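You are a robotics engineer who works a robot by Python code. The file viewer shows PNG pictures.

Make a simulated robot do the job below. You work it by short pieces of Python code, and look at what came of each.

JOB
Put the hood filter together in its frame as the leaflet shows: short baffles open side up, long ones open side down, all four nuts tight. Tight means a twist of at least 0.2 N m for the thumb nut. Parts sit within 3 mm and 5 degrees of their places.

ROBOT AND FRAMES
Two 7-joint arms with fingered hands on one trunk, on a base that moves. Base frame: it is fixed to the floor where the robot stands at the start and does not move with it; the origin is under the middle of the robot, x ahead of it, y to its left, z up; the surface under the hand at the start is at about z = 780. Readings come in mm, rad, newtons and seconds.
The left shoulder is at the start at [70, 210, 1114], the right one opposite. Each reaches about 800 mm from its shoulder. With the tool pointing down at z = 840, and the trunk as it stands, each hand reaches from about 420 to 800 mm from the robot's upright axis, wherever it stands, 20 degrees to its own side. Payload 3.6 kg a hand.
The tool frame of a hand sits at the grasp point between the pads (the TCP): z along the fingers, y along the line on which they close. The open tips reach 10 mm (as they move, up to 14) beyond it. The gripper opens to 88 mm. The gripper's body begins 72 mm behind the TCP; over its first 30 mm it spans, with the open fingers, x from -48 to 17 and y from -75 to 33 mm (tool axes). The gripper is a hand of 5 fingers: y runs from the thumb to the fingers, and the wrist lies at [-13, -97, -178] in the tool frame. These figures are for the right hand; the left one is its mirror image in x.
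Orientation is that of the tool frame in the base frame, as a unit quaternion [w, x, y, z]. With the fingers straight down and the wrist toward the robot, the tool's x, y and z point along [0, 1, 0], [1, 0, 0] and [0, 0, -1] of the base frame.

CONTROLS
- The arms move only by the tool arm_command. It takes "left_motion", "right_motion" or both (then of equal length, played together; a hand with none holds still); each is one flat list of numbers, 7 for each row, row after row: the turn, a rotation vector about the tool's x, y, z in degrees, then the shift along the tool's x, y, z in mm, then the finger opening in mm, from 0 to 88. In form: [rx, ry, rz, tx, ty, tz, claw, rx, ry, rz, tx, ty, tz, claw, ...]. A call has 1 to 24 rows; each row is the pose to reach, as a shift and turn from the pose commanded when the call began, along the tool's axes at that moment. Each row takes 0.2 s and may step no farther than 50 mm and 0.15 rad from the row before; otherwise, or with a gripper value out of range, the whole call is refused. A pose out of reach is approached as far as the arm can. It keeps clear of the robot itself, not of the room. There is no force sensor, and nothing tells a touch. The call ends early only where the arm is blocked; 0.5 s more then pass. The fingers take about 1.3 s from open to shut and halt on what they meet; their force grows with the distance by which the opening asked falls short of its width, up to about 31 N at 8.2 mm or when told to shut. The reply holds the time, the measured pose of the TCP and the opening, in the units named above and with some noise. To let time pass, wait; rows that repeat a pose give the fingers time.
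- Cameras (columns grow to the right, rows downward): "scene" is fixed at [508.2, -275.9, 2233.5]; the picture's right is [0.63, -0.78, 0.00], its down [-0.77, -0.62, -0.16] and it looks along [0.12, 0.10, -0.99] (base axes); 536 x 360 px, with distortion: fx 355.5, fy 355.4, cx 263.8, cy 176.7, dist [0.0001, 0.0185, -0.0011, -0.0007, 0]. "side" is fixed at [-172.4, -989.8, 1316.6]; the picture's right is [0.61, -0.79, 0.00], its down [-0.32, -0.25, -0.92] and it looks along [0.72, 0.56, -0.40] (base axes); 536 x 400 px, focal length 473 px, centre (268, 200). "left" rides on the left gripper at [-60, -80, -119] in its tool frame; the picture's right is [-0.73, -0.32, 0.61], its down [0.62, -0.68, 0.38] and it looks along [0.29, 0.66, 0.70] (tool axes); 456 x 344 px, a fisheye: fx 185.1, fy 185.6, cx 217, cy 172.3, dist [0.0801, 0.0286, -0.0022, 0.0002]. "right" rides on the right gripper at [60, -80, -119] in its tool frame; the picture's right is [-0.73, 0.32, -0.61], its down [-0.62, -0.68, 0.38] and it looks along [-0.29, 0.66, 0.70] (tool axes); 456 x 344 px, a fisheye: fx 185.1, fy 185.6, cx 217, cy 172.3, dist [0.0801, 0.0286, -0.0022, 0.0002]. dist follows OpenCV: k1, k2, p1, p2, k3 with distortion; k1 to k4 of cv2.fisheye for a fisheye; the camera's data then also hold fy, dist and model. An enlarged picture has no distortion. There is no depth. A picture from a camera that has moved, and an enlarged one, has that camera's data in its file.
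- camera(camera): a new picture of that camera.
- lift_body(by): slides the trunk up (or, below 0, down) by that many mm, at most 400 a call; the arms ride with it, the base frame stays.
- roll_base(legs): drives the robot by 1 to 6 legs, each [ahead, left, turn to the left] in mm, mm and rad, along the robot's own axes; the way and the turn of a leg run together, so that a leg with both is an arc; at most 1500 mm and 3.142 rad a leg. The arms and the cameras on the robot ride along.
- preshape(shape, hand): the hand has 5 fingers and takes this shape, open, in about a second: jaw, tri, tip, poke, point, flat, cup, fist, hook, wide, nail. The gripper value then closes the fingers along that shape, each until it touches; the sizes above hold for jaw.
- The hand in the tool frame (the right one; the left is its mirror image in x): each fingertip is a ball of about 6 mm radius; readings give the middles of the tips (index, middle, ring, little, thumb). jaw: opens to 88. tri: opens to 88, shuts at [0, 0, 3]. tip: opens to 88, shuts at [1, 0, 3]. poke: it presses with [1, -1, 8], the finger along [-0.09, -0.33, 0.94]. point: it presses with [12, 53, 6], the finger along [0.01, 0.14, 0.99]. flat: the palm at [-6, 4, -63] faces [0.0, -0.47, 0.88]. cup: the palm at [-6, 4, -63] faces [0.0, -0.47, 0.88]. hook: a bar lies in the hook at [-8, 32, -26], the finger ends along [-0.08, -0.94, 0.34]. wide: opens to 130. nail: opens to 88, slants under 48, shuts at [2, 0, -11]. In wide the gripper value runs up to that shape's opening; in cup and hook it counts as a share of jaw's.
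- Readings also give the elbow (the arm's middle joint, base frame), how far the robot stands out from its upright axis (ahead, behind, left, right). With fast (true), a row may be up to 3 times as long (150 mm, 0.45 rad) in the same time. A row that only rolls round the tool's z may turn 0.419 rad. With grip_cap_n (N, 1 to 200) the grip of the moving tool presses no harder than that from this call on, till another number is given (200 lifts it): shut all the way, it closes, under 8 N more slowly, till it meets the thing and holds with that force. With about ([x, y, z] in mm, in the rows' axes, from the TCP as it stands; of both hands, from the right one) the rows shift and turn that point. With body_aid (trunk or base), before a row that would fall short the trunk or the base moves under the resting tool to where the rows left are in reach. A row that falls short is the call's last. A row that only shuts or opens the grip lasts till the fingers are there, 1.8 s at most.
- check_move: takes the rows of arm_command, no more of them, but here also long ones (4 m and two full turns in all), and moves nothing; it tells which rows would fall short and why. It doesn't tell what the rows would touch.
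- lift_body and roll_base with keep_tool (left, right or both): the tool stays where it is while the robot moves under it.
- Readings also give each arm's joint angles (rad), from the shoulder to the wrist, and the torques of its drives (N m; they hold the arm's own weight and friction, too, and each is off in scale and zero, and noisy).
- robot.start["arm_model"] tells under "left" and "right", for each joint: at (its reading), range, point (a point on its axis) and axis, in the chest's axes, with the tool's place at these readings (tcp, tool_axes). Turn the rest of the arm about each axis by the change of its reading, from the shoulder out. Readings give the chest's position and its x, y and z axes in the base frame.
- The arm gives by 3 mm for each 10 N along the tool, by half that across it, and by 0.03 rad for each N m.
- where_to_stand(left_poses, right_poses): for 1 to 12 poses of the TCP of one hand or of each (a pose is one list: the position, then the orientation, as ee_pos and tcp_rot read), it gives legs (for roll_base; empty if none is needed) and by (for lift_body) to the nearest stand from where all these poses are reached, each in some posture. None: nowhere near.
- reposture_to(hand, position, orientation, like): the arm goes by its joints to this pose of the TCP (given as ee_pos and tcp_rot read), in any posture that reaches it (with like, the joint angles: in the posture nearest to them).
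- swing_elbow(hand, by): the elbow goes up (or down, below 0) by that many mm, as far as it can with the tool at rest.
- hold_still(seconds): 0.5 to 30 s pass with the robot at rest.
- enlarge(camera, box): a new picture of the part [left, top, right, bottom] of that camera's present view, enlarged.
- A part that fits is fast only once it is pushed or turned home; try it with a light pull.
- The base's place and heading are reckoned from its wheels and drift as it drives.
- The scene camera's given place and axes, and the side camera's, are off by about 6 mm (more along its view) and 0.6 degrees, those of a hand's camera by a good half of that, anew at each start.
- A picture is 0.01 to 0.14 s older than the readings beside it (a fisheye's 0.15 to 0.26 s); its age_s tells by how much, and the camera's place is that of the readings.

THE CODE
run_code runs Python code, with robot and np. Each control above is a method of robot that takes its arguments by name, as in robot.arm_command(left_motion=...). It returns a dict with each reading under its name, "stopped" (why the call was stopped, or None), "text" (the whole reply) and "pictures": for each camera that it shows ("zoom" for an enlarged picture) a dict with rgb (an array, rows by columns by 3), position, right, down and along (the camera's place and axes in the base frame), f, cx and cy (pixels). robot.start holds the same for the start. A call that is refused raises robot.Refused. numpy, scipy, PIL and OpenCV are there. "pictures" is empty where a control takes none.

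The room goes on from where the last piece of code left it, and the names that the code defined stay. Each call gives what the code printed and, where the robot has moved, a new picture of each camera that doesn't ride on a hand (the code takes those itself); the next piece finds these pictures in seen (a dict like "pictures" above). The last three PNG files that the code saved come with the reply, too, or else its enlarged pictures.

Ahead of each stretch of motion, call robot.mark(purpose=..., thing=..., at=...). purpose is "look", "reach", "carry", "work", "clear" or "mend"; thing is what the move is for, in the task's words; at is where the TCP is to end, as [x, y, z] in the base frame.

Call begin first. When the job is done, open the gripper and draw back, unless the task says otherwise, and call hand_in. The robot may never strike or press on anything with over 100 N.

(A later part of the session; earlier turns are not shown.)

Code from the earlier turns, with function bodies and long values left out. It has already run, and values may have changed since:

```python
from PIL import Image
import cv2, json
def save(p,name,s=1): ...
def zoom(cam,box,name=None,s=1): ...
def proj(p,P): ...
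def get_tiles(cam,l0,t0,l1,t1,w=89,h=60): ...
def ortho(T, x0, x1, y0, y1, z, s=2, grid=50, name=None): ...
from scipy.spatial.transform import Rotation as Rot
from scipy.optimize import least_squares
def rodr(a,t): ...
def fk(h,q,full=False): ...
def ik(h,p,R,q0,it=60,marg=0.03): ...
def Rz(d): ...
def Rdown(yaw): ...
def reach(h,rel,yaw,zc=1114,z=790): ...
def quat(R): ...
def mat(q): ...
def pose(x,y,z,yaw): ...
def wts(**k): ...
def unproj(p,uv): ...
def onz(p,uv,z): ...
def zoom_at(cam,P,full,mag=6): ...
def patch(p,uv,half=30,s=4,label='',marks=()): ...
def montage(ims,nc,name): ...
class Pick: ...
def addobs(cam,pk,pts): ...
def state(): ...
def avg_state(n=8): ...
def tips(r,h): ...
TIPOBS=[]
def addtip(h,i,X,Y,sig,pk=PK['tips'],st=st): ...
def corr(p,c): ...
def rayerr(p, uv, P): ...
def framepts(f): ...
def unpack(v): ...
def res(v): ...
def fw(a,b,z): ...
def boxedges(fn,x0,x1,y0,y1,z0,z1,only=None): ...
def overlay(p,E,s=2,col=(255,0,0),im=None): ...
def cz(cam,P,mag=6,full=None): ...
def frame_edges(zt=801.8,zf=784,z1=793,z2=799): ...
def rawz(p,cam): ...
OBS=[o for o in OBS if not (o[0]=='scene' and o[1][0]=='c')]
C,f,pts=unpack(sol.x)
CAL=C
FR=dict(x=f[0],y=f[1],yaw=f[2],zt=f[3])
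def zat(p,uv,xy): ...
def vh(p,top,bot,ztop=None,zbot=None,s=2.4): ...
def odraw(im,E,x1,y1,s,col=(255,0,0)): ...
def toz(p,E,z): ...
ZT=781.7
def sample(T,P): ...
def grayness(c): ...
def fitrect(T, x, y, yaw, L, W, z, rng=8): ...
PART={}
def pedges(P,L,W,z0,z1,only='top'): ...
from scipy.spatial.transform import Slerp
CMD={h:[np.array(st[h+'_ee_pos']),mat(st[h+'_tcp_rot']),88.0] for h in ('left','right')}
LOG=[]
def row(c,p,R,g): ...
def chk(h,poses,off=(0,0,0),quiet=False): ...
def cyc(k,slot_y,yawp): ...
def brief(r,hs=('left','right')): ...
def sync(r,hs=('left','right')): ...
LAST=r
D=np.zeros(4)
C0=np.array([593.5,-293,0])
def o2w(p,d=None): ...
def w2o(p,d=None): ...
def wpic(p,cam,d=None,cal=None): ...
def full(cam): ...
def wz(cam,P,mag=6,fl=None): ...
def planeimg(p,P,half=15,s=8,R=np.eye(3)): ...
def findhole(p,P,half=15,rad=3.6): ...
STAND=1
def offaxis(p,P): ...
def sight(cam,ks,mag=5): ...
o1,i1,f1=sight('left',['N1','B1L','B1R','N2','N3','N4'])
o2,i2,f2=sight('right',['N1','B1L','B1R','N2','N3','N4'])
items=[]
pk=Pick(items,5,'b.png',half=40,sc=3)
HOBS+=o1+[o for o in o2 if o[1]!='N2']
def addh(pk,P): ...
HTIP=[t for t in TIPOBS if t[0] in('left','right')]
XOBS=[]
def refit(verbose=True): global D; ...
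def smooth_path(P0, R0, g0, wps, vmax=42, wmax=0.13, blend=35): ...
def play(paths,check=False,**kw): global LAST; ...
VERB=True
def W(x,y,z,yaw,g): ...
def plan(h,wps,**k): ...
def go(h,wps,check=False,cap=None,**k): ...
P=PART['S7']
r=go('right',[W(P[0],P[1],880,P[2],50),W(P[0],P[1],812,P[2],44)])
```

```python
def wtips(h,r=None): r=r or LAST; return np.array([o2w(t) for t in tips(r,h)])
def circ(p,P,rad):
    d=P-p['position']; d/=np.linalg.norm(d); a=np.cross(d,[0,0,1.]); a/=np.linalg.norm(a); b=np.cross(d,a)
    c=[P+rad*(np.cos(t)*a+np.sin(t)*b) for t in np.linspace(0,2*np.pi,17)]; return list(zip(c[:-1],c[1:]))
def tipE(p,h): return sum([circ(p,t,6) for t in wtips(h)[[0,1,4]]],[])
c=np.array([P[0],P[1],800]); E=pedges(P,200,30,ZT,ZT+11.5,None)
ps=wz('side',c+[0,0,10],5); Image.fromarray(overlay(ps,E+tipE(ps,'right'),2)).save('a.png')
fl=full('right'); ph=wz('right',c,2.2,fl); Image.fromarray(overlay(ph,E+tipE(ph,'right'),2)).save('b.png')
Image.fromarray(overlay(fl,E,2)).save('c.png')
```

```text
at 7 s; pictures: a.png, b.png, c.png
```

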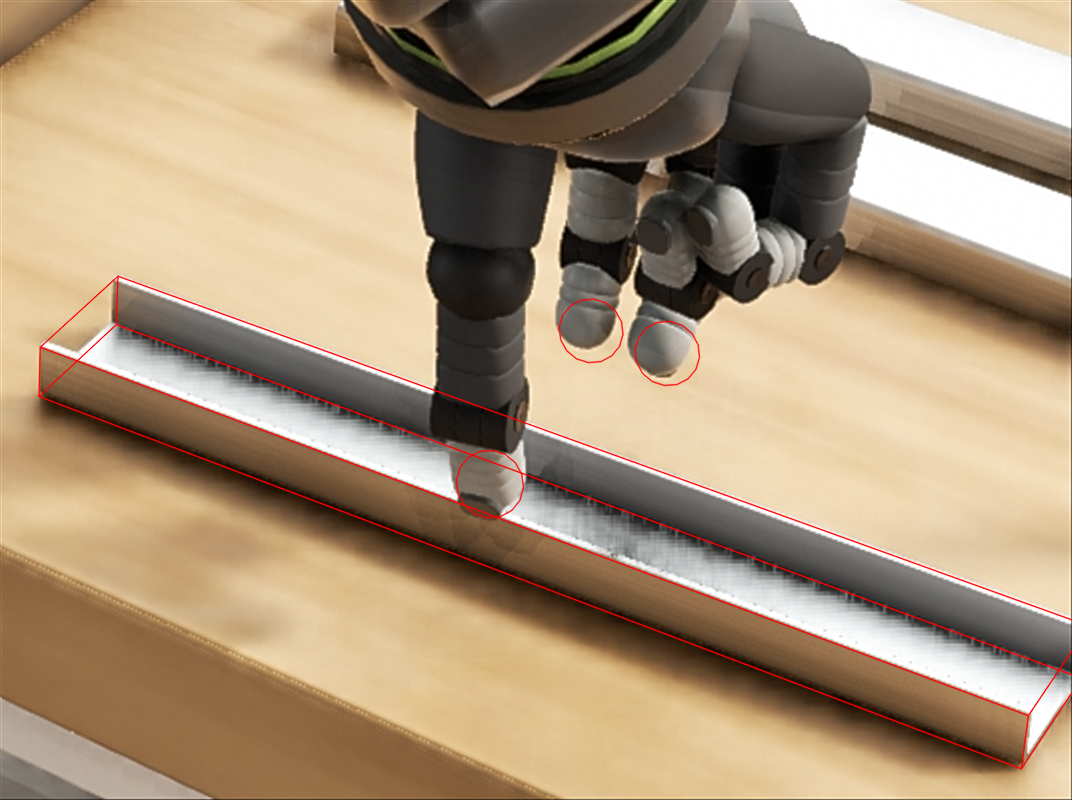

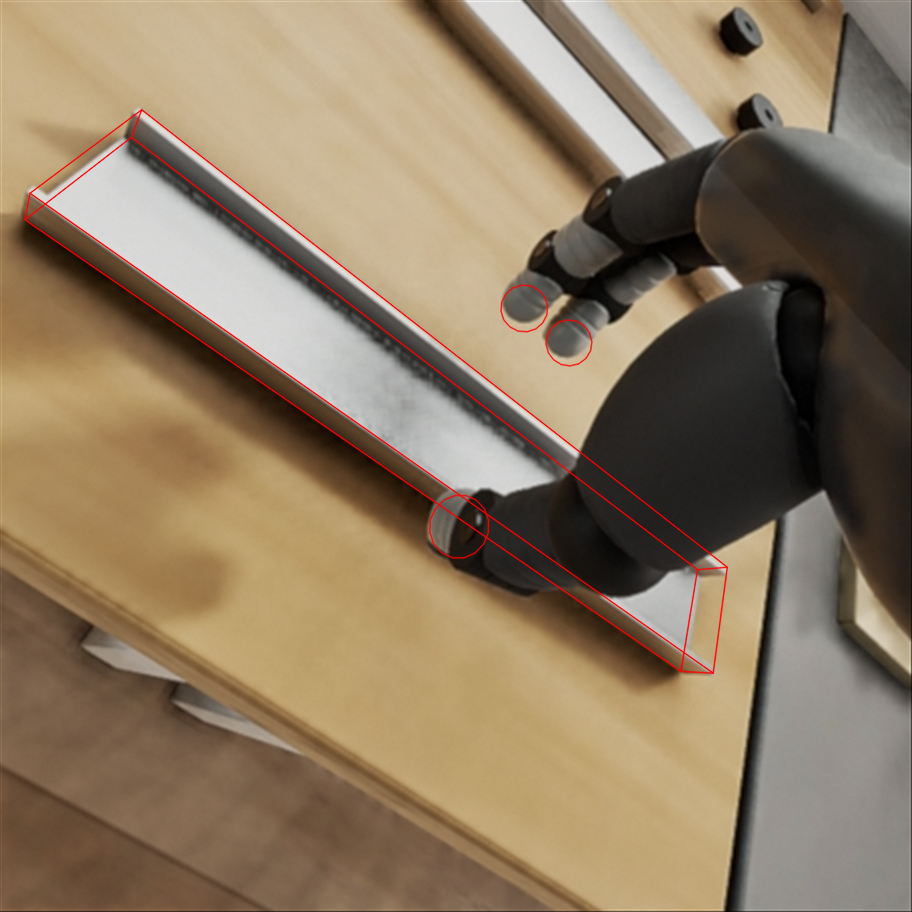

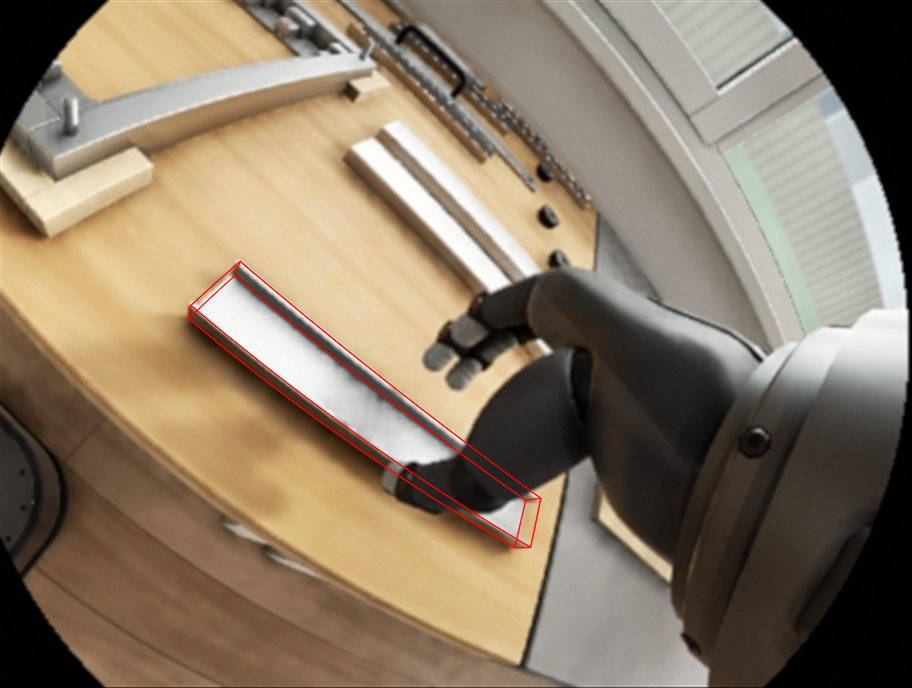

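```python
def lasterr(h):
    for l in LOG[::-1]:
        if l[0]==h: return l[2],l[3]
    return np.zeros(3),np.zeros(3)
def Wc(h,x,y,z,yaw,g):
    e,er=lasterr(h); p,R,g=W(x,y,z,yaw,g); return (p-e,Rot.from_rotvec(-np.radians(er)).as_matrix()@R,g)
def grip(h,g,n=1): return [(CMD[h][0].copy(),CMD[h][1].copy(),g)]*n
def addgrip(path,g,n=1): return path+[(path[-1][0],path[-1][1],g)]*n
pa=plan('right',[Wc('right',P[0],P[1],791.8,P[2],44)],vmax=14)
r=play({'right':addgrip(addgrip(pa,44),0)},grip_cap_n=12); print(r['right_fingertips'])
ps=wz('side',c+[0,0,10],6); Image.fromarray(overlay(ps,E+tipE(ps,'right'),2)).save('a.png')
fl=full('right'); ph=wz('right',c,2.2,fl); Image.fromarray(overlay(ph,E+tipE(ph,'right'),2)).save('b.png')
```

```text
right t=9.4 rows=5 world [ 490.09 -656.24  792.8 ] err [-0.05 -1.14  1.11] rot [ 0.01 -0.16  0.12] w 23.6
[[8.3, 16.3, 2.7], [-6.6, 16.9, 3.2], [-21.3, -6.0, -50.7], [-30.5, -7.1, -56.0], [0.1, -20.1, 2.9]]
at 9 s; pictures: scene, side, a.png, b.png
```

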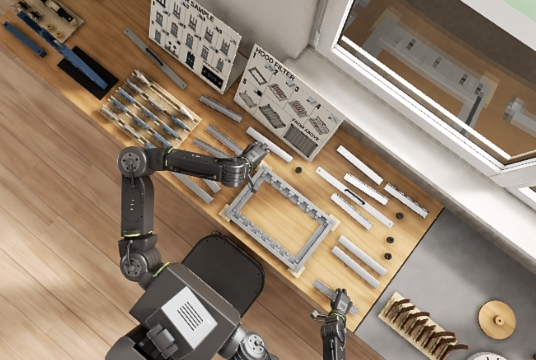

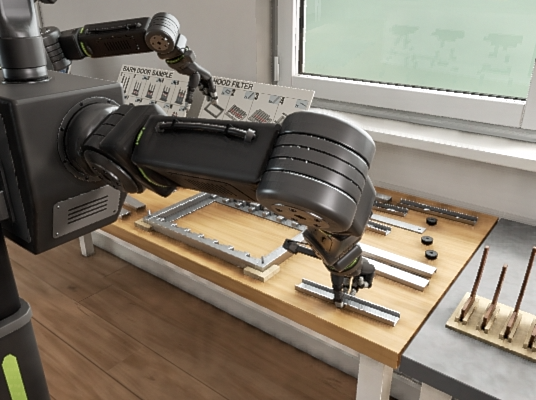

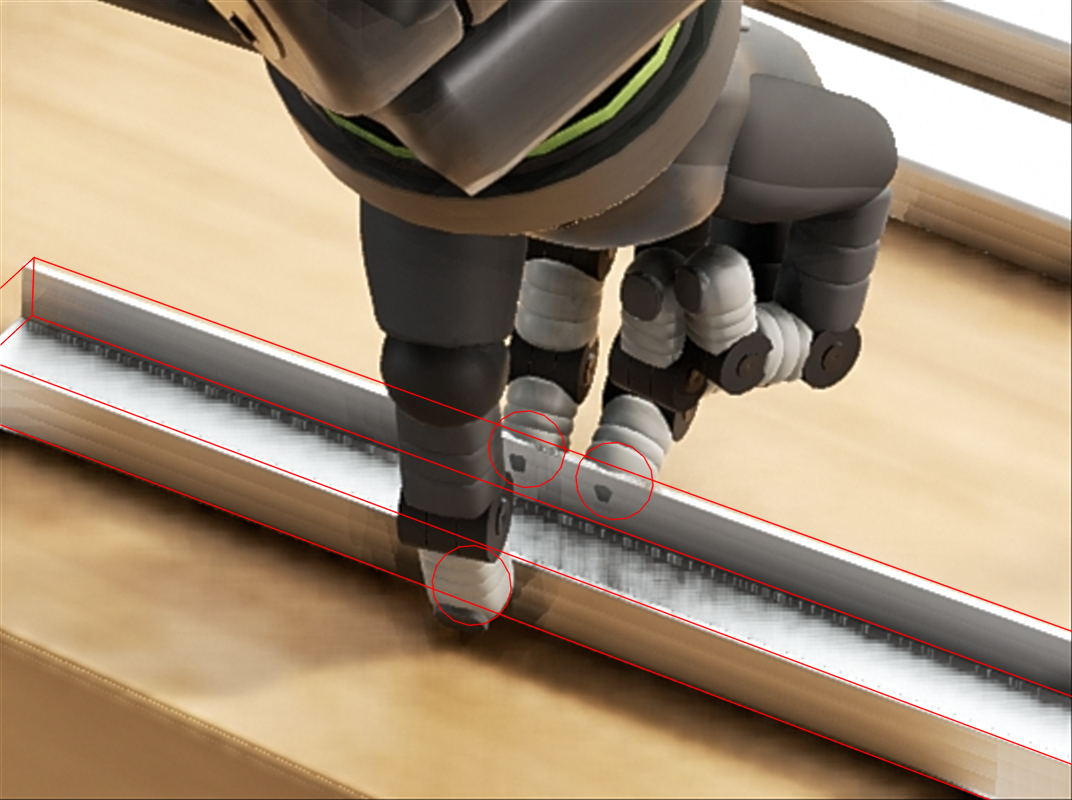

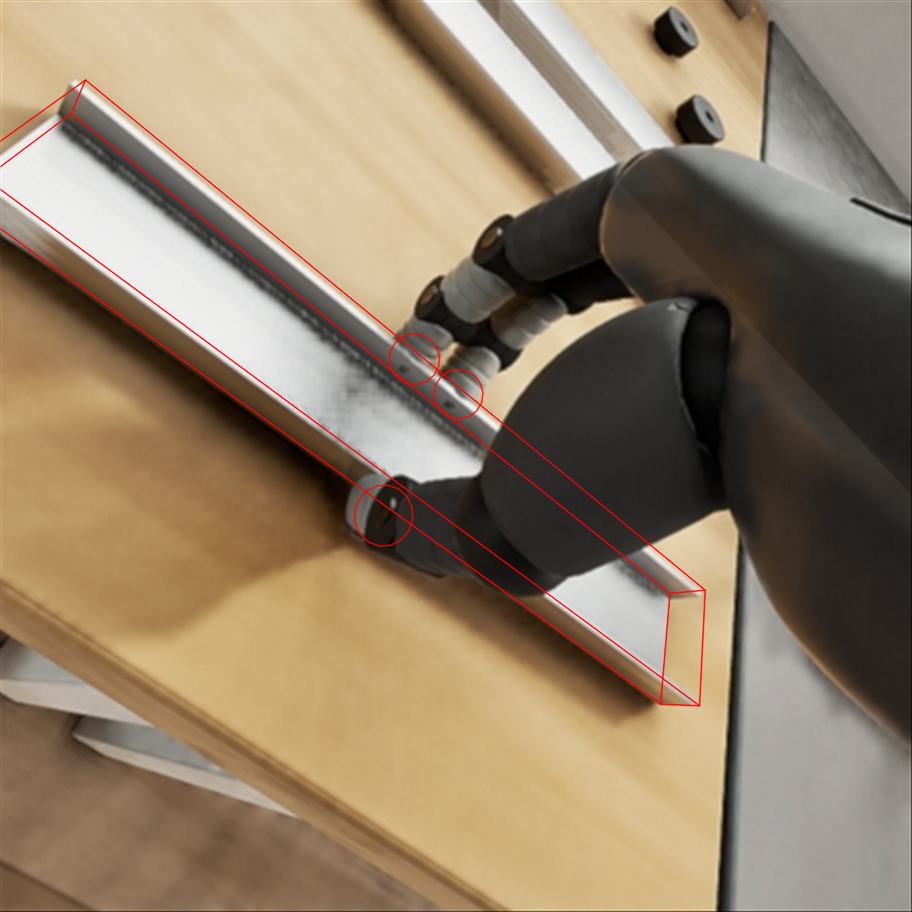

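```python
def wpose(h,r=None): r=r or LAST; return o2w(r[h+'_ee_pos']),Rz(D[3])@mat(r[h+'_tcp_rot'])
tp,tR=wpose('right')
def ontoolx(p,uv,x):
    o=tR.T@(p['position']-tp); d=tR.T@unproj(p,np.array(uv)/2); return o+d*(x-o[0])/d[0]
def tri(p1,u1,p2,u2):
    A=np.zeros((3,3));b=np.zeros(3)
    for p,u in((p1,u1),(p2,u2)):
        d=unproj(p,u); M=np.eye(3)-np.outer(d,d); A+=M; b+=M@p['position']
    return np.linalg.solve(A,b)
print('thumb IP',ontoolx(ps,(501,523),-7.5),ontoolx(ph,(388,510),7.5), tR.T@(tri(ps,np.array([453,518])/2,ph,np.array([400,520])/2)-tp))
print('index DIP',tR.T@(tri(ps,np.array([556,365])/2,ph,np.array([440,308])/2)-tp),'PIP',tR.T@(tri(ps,np.array([572,245])/2,ph,np.array([505,252])/2)-tp))
print('middle DIP',tR.T@(tri(ps,np.array([655,372])/2,ph,np.array([495,345])/2)-tp))
print('contacts',tR.T@(tri(ps,np.array([517,462])/2,ph,np.array([403,369])/2)-tp),tR.T@(tri(ps,np.array([602,492])/2,ph,np.array([449,404])/2)-tp))
print(tri(ps,np.array([517,462])/2,ph,np.array([403,369])/2))
```

```text
thumb IP [ -7.5  -28.09 -16.61] [  7.5  -26.01 -12.15] [  2.67 -24.45 -10.37]
index DIP [10.16 28.91 -4.31] PIP [ 11.01  34.91 -24.51]
middle DIP [-6.16 29.11 -8.18]
contacts [ 8.8  13.52  4.2 ] [-5.93 13.63  3.96]
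[ 503.02 -646.55  788.71]
at 9 s; pictures: none, as the robot has not moved
```

```python
HELD={}
def set_held(h,P,zb=ZT,dy=None):
    tp,tR=wpose(h); ft=np.array(LAST[h+'_fingertips'])
    c=tR.T@(np.array([P[0],P[1],zb])-tp); c[1]=(ft[4,1]+ft[:2,1].mean())/2 if dy is None else dy
    HELD[h]=[c,tR.T@Rz(P[2])]; print('held',c)
def held_world(h):
    tp,tR=wpose(h); return tp+tR@HELD[h][0],tR@HELD[h][1]
def Wpart(h,p,yaw,g,comp=False):
    R=Rz(yaw)@HELD[h][1].T; t=np.asarray(p,float)-R@HELD[h][0]; t=w2o(t); R=Rz(-D[3])@R
    if comp:
        e,er=lasterr(h); t=t-e; R=Rot.from_rotvec(-np.radians(er)).as_matrix()@R
    return (t,R,g)
def slot(i): return fw(0,138-46*i,0)
def lslot(i): return fw(0,115-46*i,0)
set_held('right',P)
s=slot(6); ya=FR['yaw']+90
robot.mark(purpose='carry',thing='short baffle',at=[s[0],s[1],797])
up=(CMD['right'][0]+[0,0,55],CMD['right'][1],0)
r=go('right',[up,Wpart('right',[s[0],s[1],838],ya,0),Wpart('right',[s[0],s[1],806],ya,0)],blend=45); brief(r,['right']); print(r['right_fingertips'])
def heldE(h,L,H=11):
    c,R=held_world(h); return boxedges(lambda a,b,z:c+R@np.array([a,b,z]),-15,15,-L/2,L/2,0,H,None)
def scene_tiles(s):
    fl=full('scene'); return [wz('scene',[s[0]+dx,s[1],800],6,fl) for dx in(-85,0,85)]
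T=scene_tiles(s)
im=ortho(T,460,730,s[1]-50,s[1]+50,817,s=4,grid=0)
im2=odraw(im.copy(),toz(T[0],heldE('right',200)[4:8],817),730,s[1]+50,4)
Image.fromarray(np.hstack([im,im2])).save('a.png')
fl=full('right'); ph=wz('right',[s[0]-40,s[1],800],2.2,fl); Image.fromarray(overlay(ph,frame_edges(804,784.8,794,801.5),col=(0,160,255),im=overlay(ph,heldE('right',200),2))).save('b.png')
```

```text
held [-1.4  -1.75 11.11]
right t=13.2 rows=16 world [ 591.73 -429.39  818.9 ] err [-0.76 -0.13  1.78] rot [-0.07  0.39 -0.14] w 23.4
t 13.2 stopped None base [131.9, -252.6, 0.004] chest [133.2, -252.3, 1113.9]
  right [593.0, -427.1, 818.5] ypr [90.34 -0.35  0.46] w 23.4 q [0.836, 0.932, -0.963, 1.77, 1.681, -1.227, -0.953] elb [360.6, -689.7, 990.0]
[[8.3, 16.3, 2.7], [-7.4, 17.9, 3.3], [-20.7, -5.0, -55.0], [-30.4, -4.6, -58.8], [0.1, -20.1, 2.9]]
at 13 s; pictures: scene, side, a.png, b.png
```

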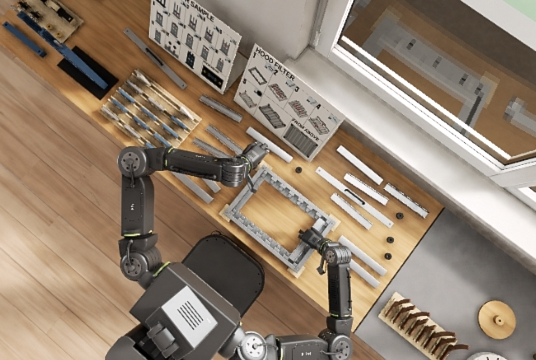

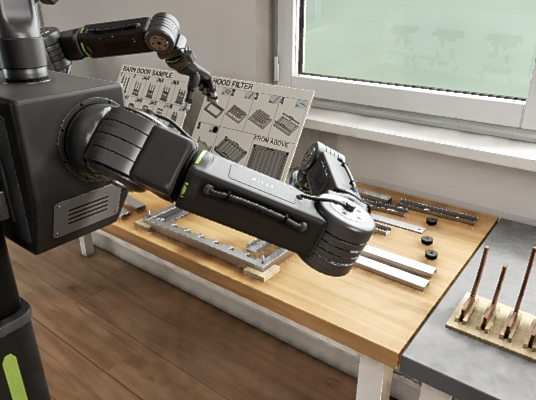

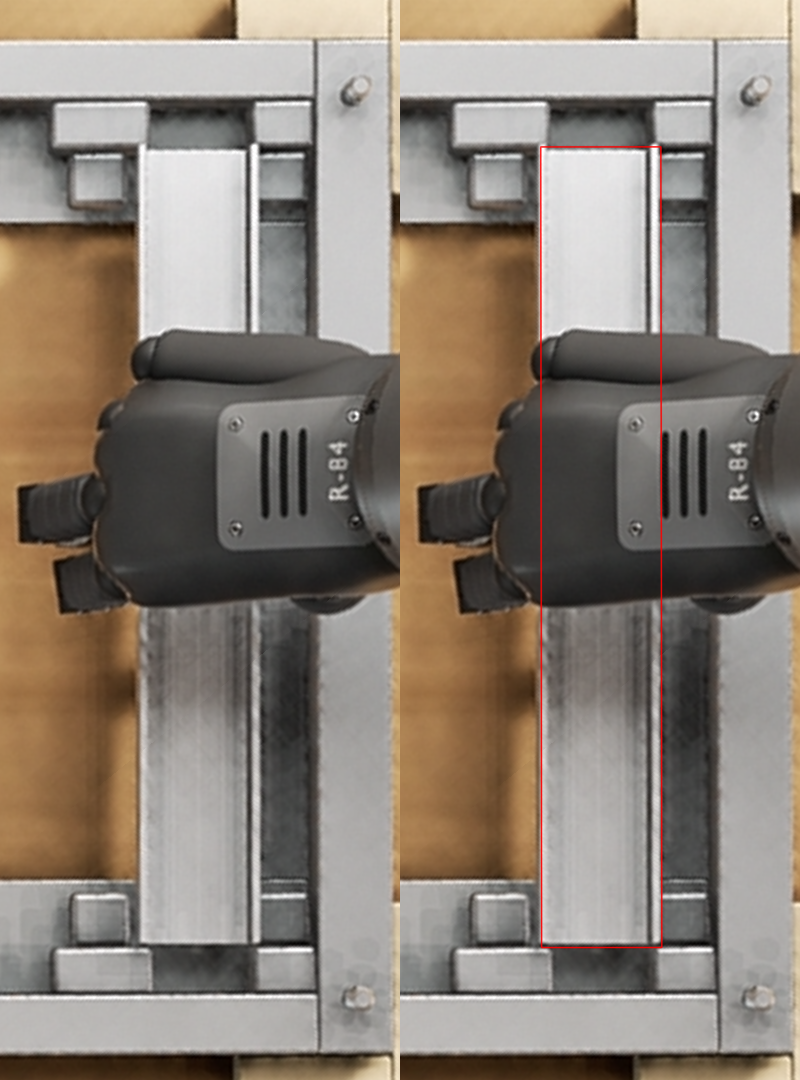

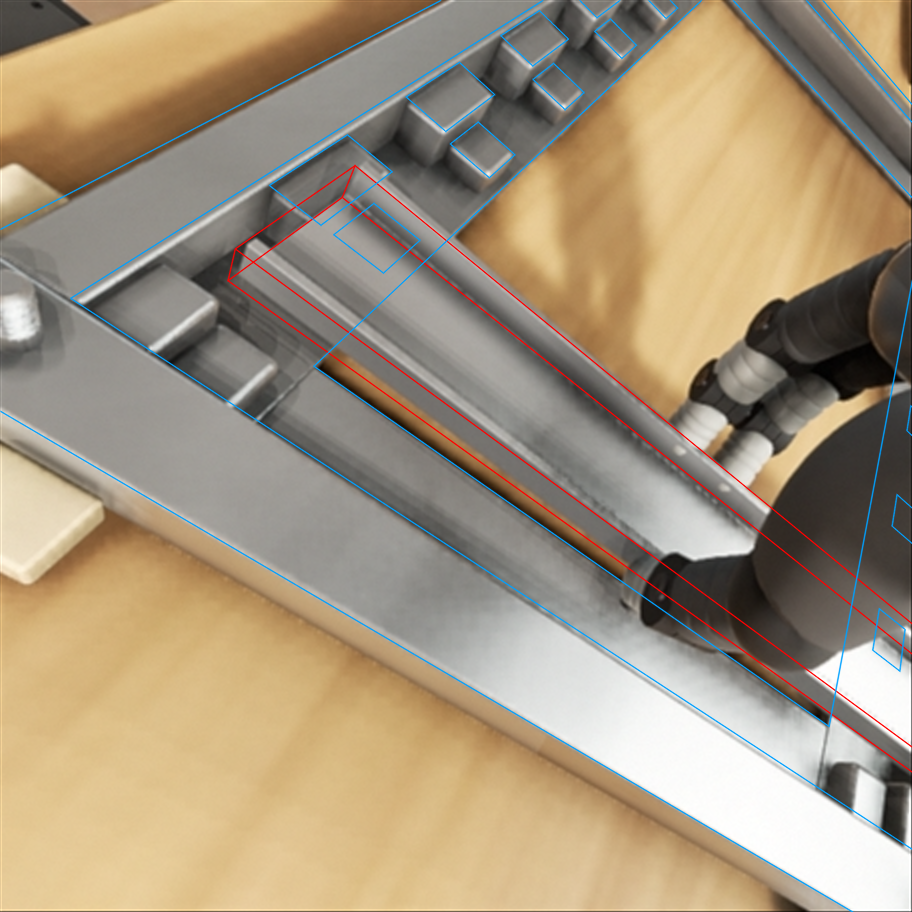

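```python
def ends_view(h,L,name='a.png',H=11,side=False):
    c,R=held_world(h); items=[]; fs=full('scene'); fh=full(h); ims=[]
    cor=lambda e:[np.array([a,e*L/2,z]) for a in(-15,15) for z in(0,H)]
    for cam,fl in (('scene',fs),(h,fh))+((('side',full('side')),) if side else ()):
        for e in (1,-1):
            P=c+R@np.array([0,e*L/2,H/2]); 
            if cam==h and offaxis(fl,P)>65: continue
            p=wz(cam,P,6 if cam!=h else 4.5,fl); uv=proj(p,P); pm=np.linalg.norm(proj(p,P+R[:,0])-uv)
            half=int(np.clip(np.ceil(max(np.abs(proj(p,np.array([c+R@k for k in cor(e)]))-uv).max()*1.45,20)),20,200))
            sc=360/(2*half); u0,v0=uv-half
            im=cv2.warpAffine(p['rgb'],np.array([[sc,0,-u0*sc],[0,sc,-v0*sc]]),(360,360),flags=cv2.INTER_CUBIC)
            lo,hi=np.percentile(im,[1,99.5]); im=np.clip((im-lo)/(hi-lo)*255,0,255).astype(np.uint8)
            for j,k in enumerate(cor(e)):
                m=(proj(p,c+R@k)-[u0,v0])*sc; cv2.circle(im,(int(m[0]*16),int(m[1]*16)),24,(255,0,0),-1,cv2.LINE_AA,4); cv2.putText(im,'abcd'[j],(int(m[0])+6,int(m[1])-6),0,.45,(255,0,0),1)
            cv2.putText(im,f'{cam} {e}',(3,12),0,.45,(0,0,255),1); ims.append(im); items.append((p,u0,v0,sc,cor(e)))
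    montage(ims,len(ims),name); globals()['EV']=items; globals()['EVH']=(h,L,H)
def fit_held(picks,lines=(),upd=True):
    h,L,H=EVH; c0,R0=held_world(h); ob=[]
    for X,Y,n in picks:
        p,u0,v0,sc,cor=EV[int(X//360)]; k=cor['abcd'.index(n)] if isinstance(n,str) else np.array(n,float)
        ob.append((p,np.array([u0+(X%360)/sc,v0+Y/sc]),k))
    def ps(v): return c0+v[:3],Rot.from_rotvec(v[3:]).as_matrix()@R0
    def rs(v):
        c,R=ps(v); return np.concatenate([rayerr(p,uv,c+R@k)/.35 for p,uv,k in ob]+[v[:3]/np.array([4,4,1.5]),R0.T@v[3:]/np.array([.02,.1,.05])])
    s=least_squares(rs,np.zeros(6),loss='soft_l1'); c,R=ps(s.x)
    print('shift',s.x[:3],'pitch,roll,yaw change',np.degrees(R0.T@s.x[3:]),'res',np.array([np.linalg.norm(rayerr(p,uv,c+R@k)) for p,uv,k in ob]))
    print('now: centre',c,'yaw,roll,pitch',Rot.from_matrix(R).as_euler('ZYX',degrees=True))
    if upd: tp,tR=wpose(h); HELD[h]=[tR.T@(c-tp),tR.T@R]
ends_view('right',200)
```

```text
at 13 s; pictures: a.png
```

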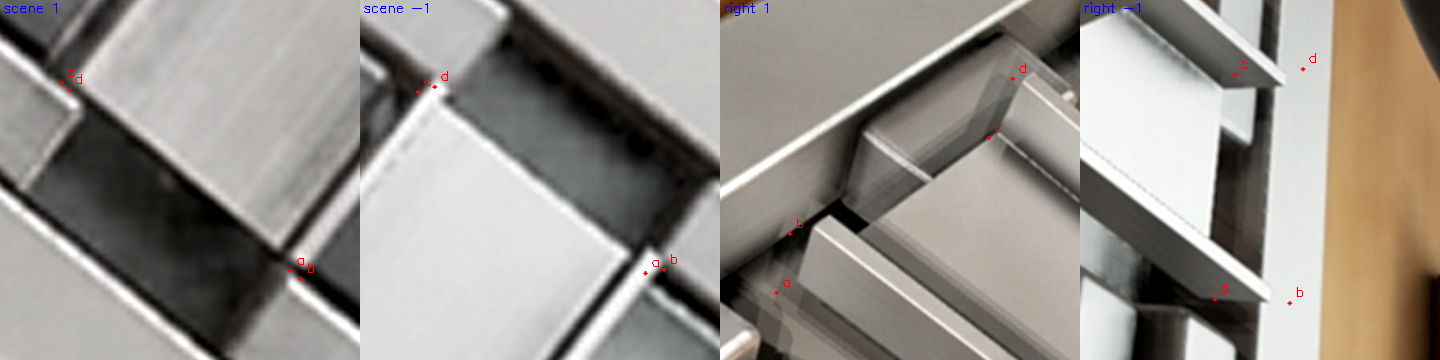

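```python
fit_held([(303,266,'b'),(82,82,'d'),(428,80,'d'),(662,252,'b'),(814,226,'b'),(797,287,'a'),(1035,72,'d'),(999,133,(13.5,100,1.5)),(1269,301,'b'),(1283,78,'d'),(1224,88,(13.5,-100,1.5))],upd=False)
print(slot(6)); print(held_world('right')[0])
for it in EV: print(it[0]['f'],it[3],it[0]['rgb'].shape,it[0].get('model'))
ps=wz('side',held_world('right')[0]+[-90,0,0],6); Image.fromarray(overlay(ps,heldE('right',200),2)).save('a.png')
```

```text
shift [ 1.13  0.38 -0.84] pitch,roll,yaw change [ 1.81  0.73 -0.02] res [0.44 0.96 0.73 0.51 0.08 0.28 0.26 0.21 0.17 0.68 0.13]
now: centre [ 594.18 -430.68  806.93] yaw,roll,pitch [90.02  0.79  2.2 ]
[ 593.89 -430.92    0.  ]
[ 593.05 -431.07  807.77]
2114.2 6.428571428571429 (357, 536, 3) None
2114.2 6.428571428571429 (357, 536, 3) None
589.0 2.0689655172413794 (456, 456, 3) None
643.9 2.0930232558139537 (456, 456, 3) None
at 13 s; pictures: a.png
```

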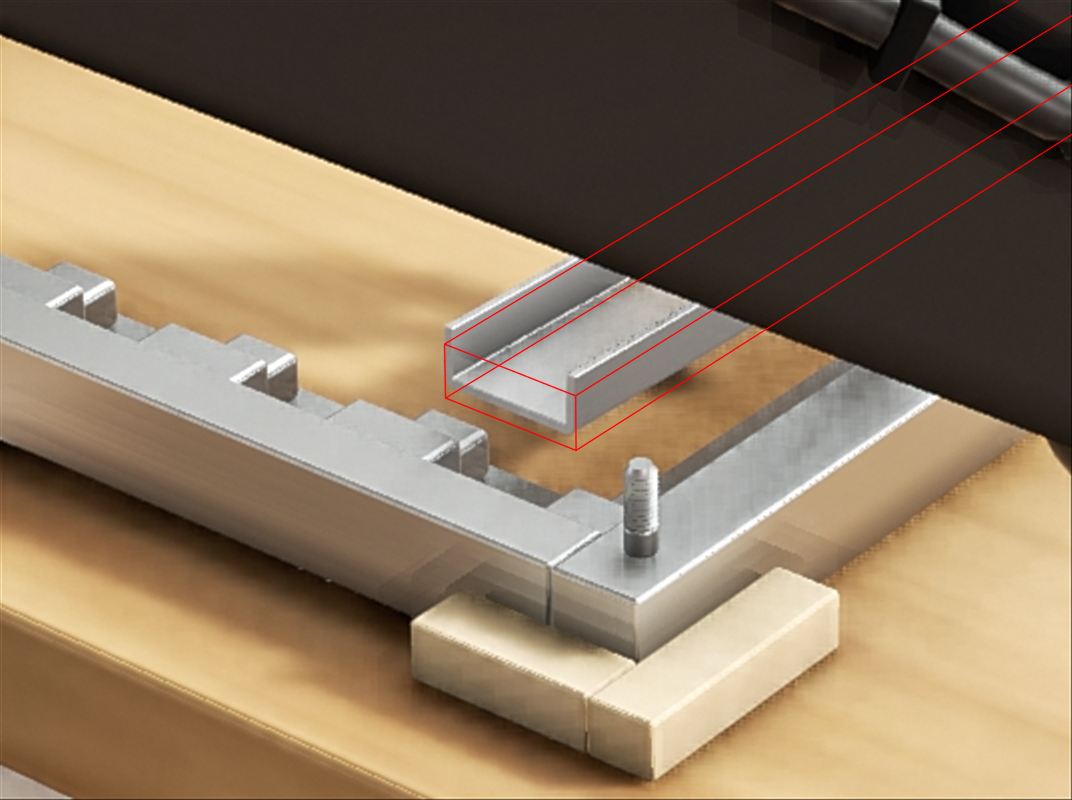

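```python
def fit_held(picks,upd=True):
    h,L,H=EVH; c0,R0=held_world(h); ob=[]
    for X,Y,n in picks:
        p,u0,v0,sc,cor=EV[int(X//360)]; k=cor['abcd'.index(n)] if isinstance(n,str) else np.array(n,float)
        ob.append((p,np.array([u0+(X%360)/sc,v0+Y/sc]),k))
    def ps(v): return c0+v[:3],Rot.from_rotvec(v[3:]).as_matrix()@R0
    def rs(v):
        c,R=ps(v); return np.concatenate([rayerr(p,uv,c+R@k)/.35 for p,uv,k in ob]+[v[:3]/np.array([4,4,1.5]),R0.T@v[3:]/np.array([.06,.08,.05])])
    s=least_squares(rs,np.zeros(6),loss='soft_l1'); c,R=ps(s.x)
    print('shift',s.x[:3],'pitch,roll,yaw change',np.degrees(R0.T@s.x[3:]),'res',np.array([np.linalg.norm(rayerr(p,uv,c+R@k)) for p,uv,k in ob]))
    print('now: centre',c,'yaw,roll,pitch',Rot.from_matrix(R).as_euler('ZYX',degrees=True))
    if upd: tp,tR=wpose(h); HELD[h]=[tR.T@(c-tp),tR.T@R]
ends_view('right',200,H=12)
fit_held([(303,266,'b'),(82,82,'d'),(428,80,'d'),(662,252,'b')][:0]+[(814,226,'b')][:0]) if False else None
```

```text
at 13 s; pictures: a.png
```

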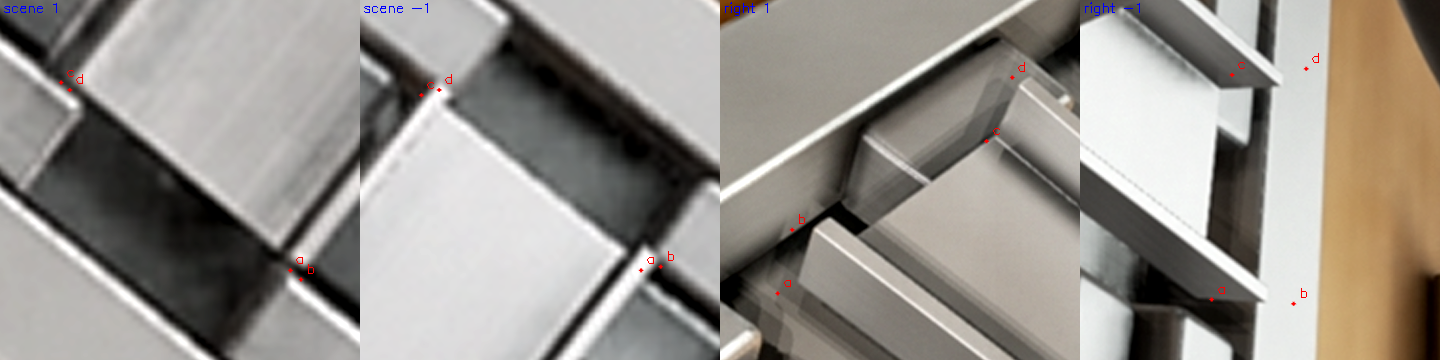

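```python
fit_held([(303,266,'b'),(82,82,'d'),(432,84,'d'),(659,251,'b'),(815,227,'b'),(798,288,'a'),(1032,75,'d'),(996,135,(13.5,100,1.5)),(1266,302,'b'),(1281,79,'d'),(1221,88,(13.5,-100,1.5))])
h='right'
r=go(h,[Wpart(h,[s[0],s[1],803],ya,0,True),Wpart(h,[s[0],s[1],787.5],ya,0,True)],vmax=7,blend=4)
print(held_world(h)[0],Rot.from_matrix(held_world(h)[1]).as_euler('ZYX',degrees=True))
ends_view('right',200,H=12)
```

```text
shift [ 1.05  0.51 -1.43] pitch,roll,yaw change [ 1.86 -0.24 -0.06] res [0.4  0.92 0.76 0.51 0.07 0.28 0.08 0.07 0.16 0.83 0.53]
now: centre [ 594.1  -430.56  806.34] yaw,roll,pitch [89.96 -0.17  2.25]
right t=14.7 rows=5 world [ 591.23 -429.79  799.3 ] err [-0.56 -0.19  1.13] rot [-0.13  0.35 -0.01] w 23.4
[ 594.11 -430.99  786.85] [90.3   0.06 -0.04]
at 15 s; pictures: scene, side, a.png
```

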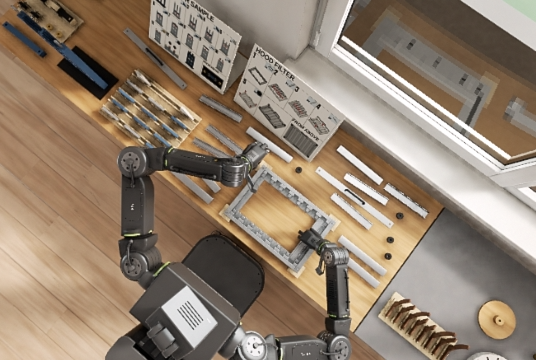

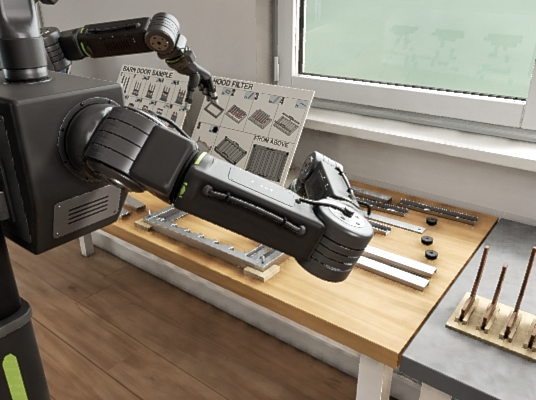

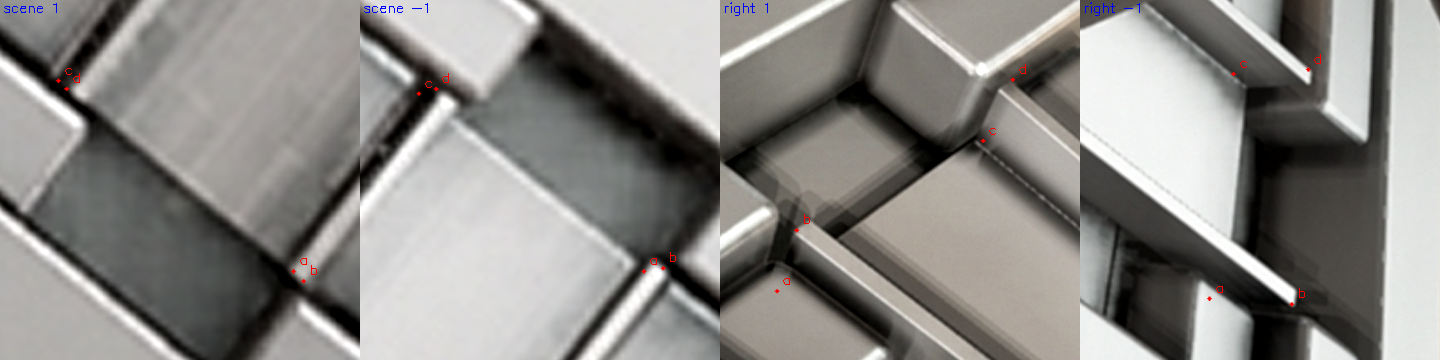

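```python
B1c=(pts['B1L']+pts['B1R'])/2; d=pts['B1L']-pts['B1R']; B1yaw=np.degrees(np.arctan2(-d[0],d[1])); print(B1c,B1yaw)
B2c=(pts['B2L']+pts['B2R'])/2; d=pts['B2L']-pts['B2R']; B2yaw=np.degrees(np.arctan2(-d[0],d[1])); print(B2c,B2yaw)
ps=wz('side',B1c+[0,0,15],6)
# picture of the handle's own plane: right = -y, up = z
t=np.arange(-70,70,1/6.); zz=np.arange(835,775,-1/6.); Zg,Yg=np.meshgrid(zz,-t,indexing='ij')
Pg=np.stack([0*Yg,Yg,Zg],-1)@Rz(B1yaw).T+[B1c[0],B1c[1],0]
im=sample(ps,Pg).astype(np.uint8).copy()
for z in range(780,835,10): cv2.line(im,(0,(835-z)*6),(839,(835-z)*6),(255,0,0),1); cv2.putText(im,str(z),(2,(835-z)*6-2),0,.4,(255,0,0),1)
Image.fromarray(im).save('a.png')
```

```text
[ 851.99 -478.03  786.03] 0.8034201578531853
[792.93 559.8  786.03] -5.886341550919967
at 15 s; pictures: a.png
```

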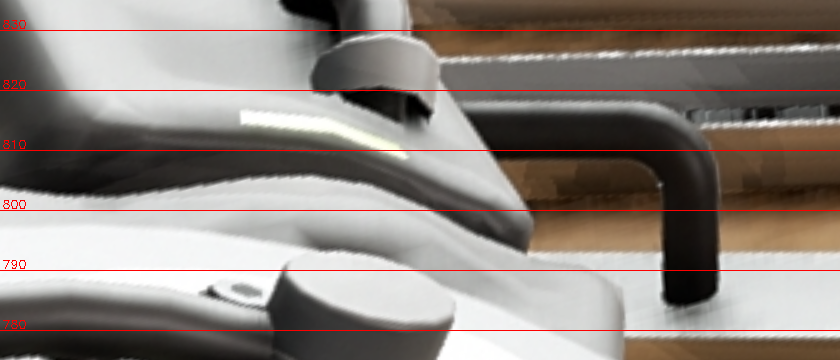

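```python
robot.mark(purpose='clear',thing='short baffle',at=[591,-430,835])
r=play({'right':grip('right',34)}); print(r['right_fingertips'])
r=robot.preshape(shape='tri',hand='left'); LAST=r
def upw(h,dz,g=None,dxy=(0,0)): return (CMD[h][0]+[dxy[0],dxy[1],dz],CMD[h][1],CMD[h][2] if g is None else g)
def pk_xy(k,off=0):
    P=PART[k]; d=Rz(P[2])@[off,0,0]; return P[0]+d[0],P[1]+d[1]
x,y=pk_xy('S4',-1.5); xl,yl=pk_xy('S2',1)
robot.mark(purpose='reach',thing='short baffles',at=[x,y,792])
pr=plan('right',[upw('right',60,34),W(x-4,y,865,PART['S4'][2],38),W(x-2,y,830,PART['S4'][2],38)],blend=45)
pl=plan('left',[W(xl,yl,900,PART['S2'][2],46),W(xl,yl,806,PART['S2'][2],42)],blend=60,vmax=34)
r=play({'right':pr,'left':pl}); brief(r)
T=scene_tiles(slot(6)); im=ortho(T,460,730,-480,-380,796,s=3,grid=0); Image.fromarray(im).save('a.png')
ims=[]
for h,k in(('left','S2'),('right','S4')):
    P=PART[k]; ph=wz(h,[P[0],P[1],800],2.2); ims.append(overlay(ph,pedges(P,200,30,ZT,ZT+12,None)+tipE(ph,h),1.5))
montage(ims,2,'b.png')
```

```text
right t=16.3 rows=1 world [ 591.23 -428.89  798.5 ] err [-0.56  0.71  0.33] rot [-0.13  0.23  0.11] w 33.8
[[8.1, 22.0, 3.2], [-7.9, 21.9, 4.0], [-20.7, -5.0, -55.0], [-30.4, -4.6, -58.8], [0.1, -25.0, 2.0]]
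right t=22.0 rows=17 world [ 793.65 -504.67  830.9 ] err [-0.79 -0.72  0.9 ] rot [ 0.09  0.4  -0.14] w 36.5
left t=22.0 rows=17 world [701.26  81.95 805.6 ] err [-1.94 -1.59 -0.4 ] rot [-0.08  0.24 -0.04] w 42.2
t 22.0 stopped None base [131.9, -252.6, 0.004] chest [133.3, -250.3, 1112.4]
  left [701.3, 84.5, 805.2] ypr [ 0.81  0.24 -0.08] w 42.2 q [1.555, 1.093, -1.957, 1.67, 0.967, -0.695, 0.942] elb [362.5, 214.8, 1100.7]
  right [795.1, -501.9, 830.5] ypr [-1.94  0.41  0.07] w 36.5 q [1.04, 0.679, -1.014, 1.328, 0.77, -1.117, 0.623] elb [431.9, -631.2, 999.4]
at 22 s; pictures: scene, side, a.png, b.png
```

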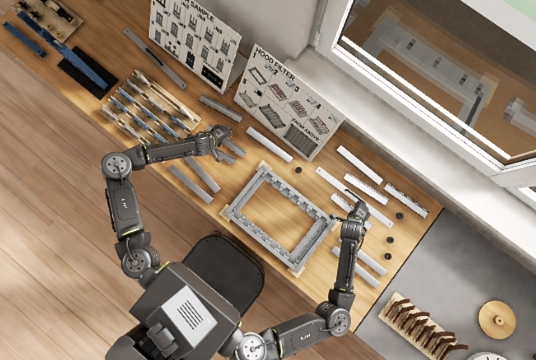

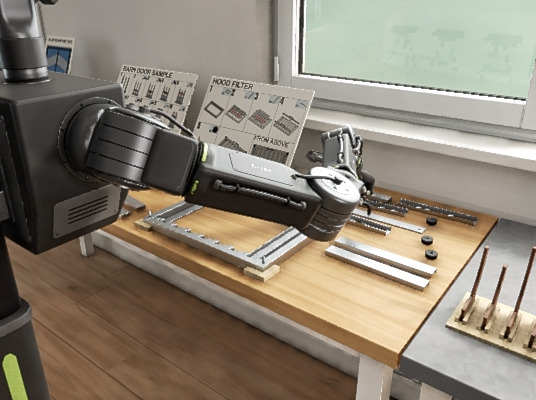

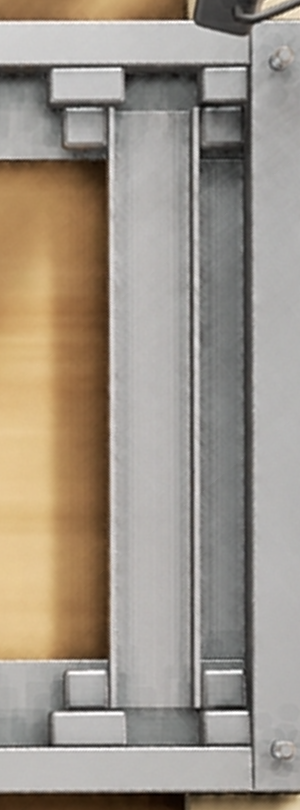

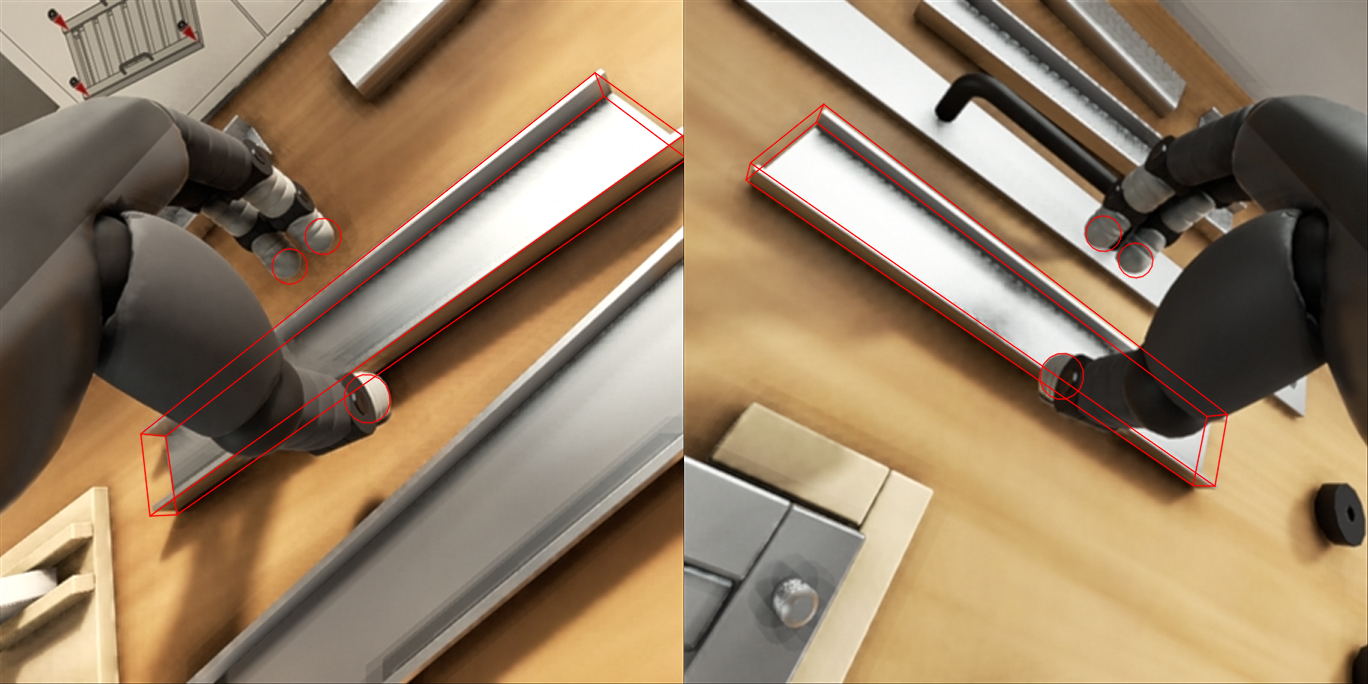

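```python
tp,tR=wpose('right'); T=[wz('scene',tp+[30,0,20],6)]
im=ortho(T,760,880,-570,-440,tp[2]+24,s=5,grid=10); Image.fromarray(im).save('a.png')
print(tp, LAST['right_fingertips'],LAST['left_fingertips'])
```

```text
[ 793.65 -504.67  830.9 ] [[7.0, 24.6, 3.1], [-8.3, 24.7, 3.1], [-20.6, -6.6, -46.5], [-30.7, -7.0, -51.9], [0.8, -24.7, 2.9]] [[-7.4, 26.8, 3.7], [8.5, 26.2, 3.8], [21.0, -6.4, -45.8], [30.8, -6.4, -51.4], [0.2, -27.6, 1.4]]
at 22 s; pictures: a.png
```

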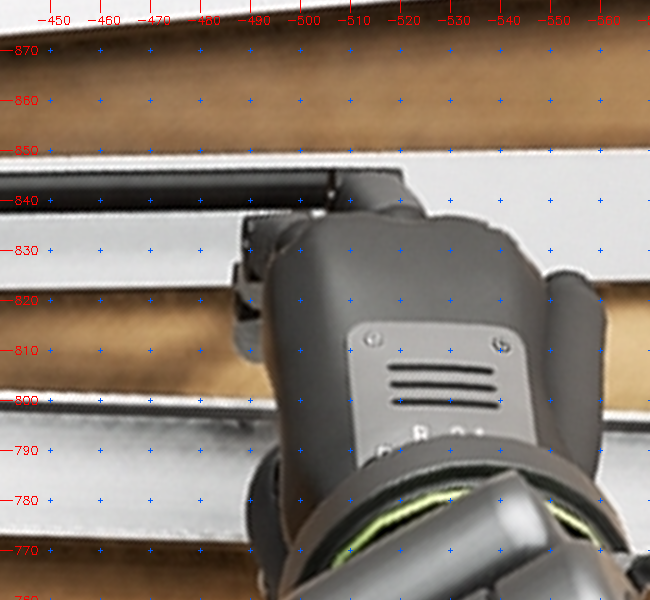

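```python
x,y=pk_xy('S4',-2); xl,yl=pk_xy('S2',1.5)
pr=plan('right',[Wc('right',x,y,791.8,PART['S4'][2],38)],vmax=14)
pl=plan('left',[Wc('left',xl,yl,791.8,PART['S2'][2],42)],vmax=6)
n=max(len(pr),len(pl)); pad=lambda p,n:p+[p[-1]]*(n-len(p))
r=play({'right':addgrip(pad(pr,n),0),'left':addgrip(pad(pl,n),0)},grip_cap_n=12); print(r['right_fingertips'],r['left_fingertips'])
set_held('right',PART['S4']); set_held('left',PART['S2'])
assert 20<r['right_gripper_width']<30 and 20<r['left_gripper_width']<30
def carry(h,s,yaw,zh=806,zup=55,via=(),zc=838):
    return plan(h,[upw(h,zup,0)]+list(via)+[Wpart(h,[s[0],s[1],zc],yaw,0),Wpart(h,[s[0],s[1],zh],yaw,0)],blend=45)
YR=FR['yaw']+90; YL=FR['yaw']-90
robot.mark(purpose='carry',thing='short baffles',at=list(slot(5)[:2])+[798])
r=play({'right':carry('right',slot(5),YR,zup=62,zc=842),'left':carry('left',slot(0),YL)}); brief(r)
EVS={}
def ev(h,L,name,**k):
    ends_view(h,L,name,H=12,**k); EVS[h]=(EV,EVH)
def fh(h,picks):
    global EV,EVH
    EV,EVH=EVS[h]; fit_held(picks)
ev('right',200,'a.png'); ev('left',200,'b.png')
```

```text
right t=24.9 rows=6 world [ 796.25 -503.98  790.3 ] err [-0.47 -0.75 -0.59] rot [ 0.    0.16 -0.29] w 25.0
left t=24.9 rows=6 world [705.16  83.14 793.3 ] err [-0.48 -1.99  1.11] rot [ 0.08  0.08 -0.07] w 24.6
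[[7.9, 18.2, 3.0], [-6.7, 19.0, 3.2], [-21.5, -6.5, -52.0], [-29.7, -7.5, -56.6], [-0.2, -19.5, 3.1]] [[-8.0, 17.8, 2.8], [7.2, 17.9, 3.0], [21.1, -6.4, -51.2], [30.0, -7.4, -56.3], [-0.2, -20.0, 2.2]]
held [ 0.04 -0.45  8.61]
held [ 0.39 -1.07 11.6 ]
right t=29.0 rows=17 world [ 594.64 -384.99  814.6 ] err [ 0.85 -0.48 -0.01] rot [-0.02 -0.04 -0.16] w 24.5
left t=29.0 rows=17 world [ 591.28 -157.69  818.  ] err [-1.4  -1.72  0.41] rot [-0.18  0.39  0.08] w 24.3
t 29.0 stopped None base [131.9, -252.6, 0.004] chest [133.7, -250.9, 1113.8]
  left [591.9, -155.4, 817.6] ypr [-89.66  -0.34  -0.23] w 24.3 q [1.496, 0.798, -1.85, 1.787, 1.932, -0.747, -0.829] elb [427.7, 162.7, 1089.4]
  right [595.8, -382.7, 814.2] ypr [90.   -0.23 -0.11] w 24.5 q [0.895, 0.848, -1.056, 1.78, 1.614, -1.171, -0.843] elb [386.9, -674.0, 986.7]
at 29 s; pictures: scene, side, a.png, b.png
```

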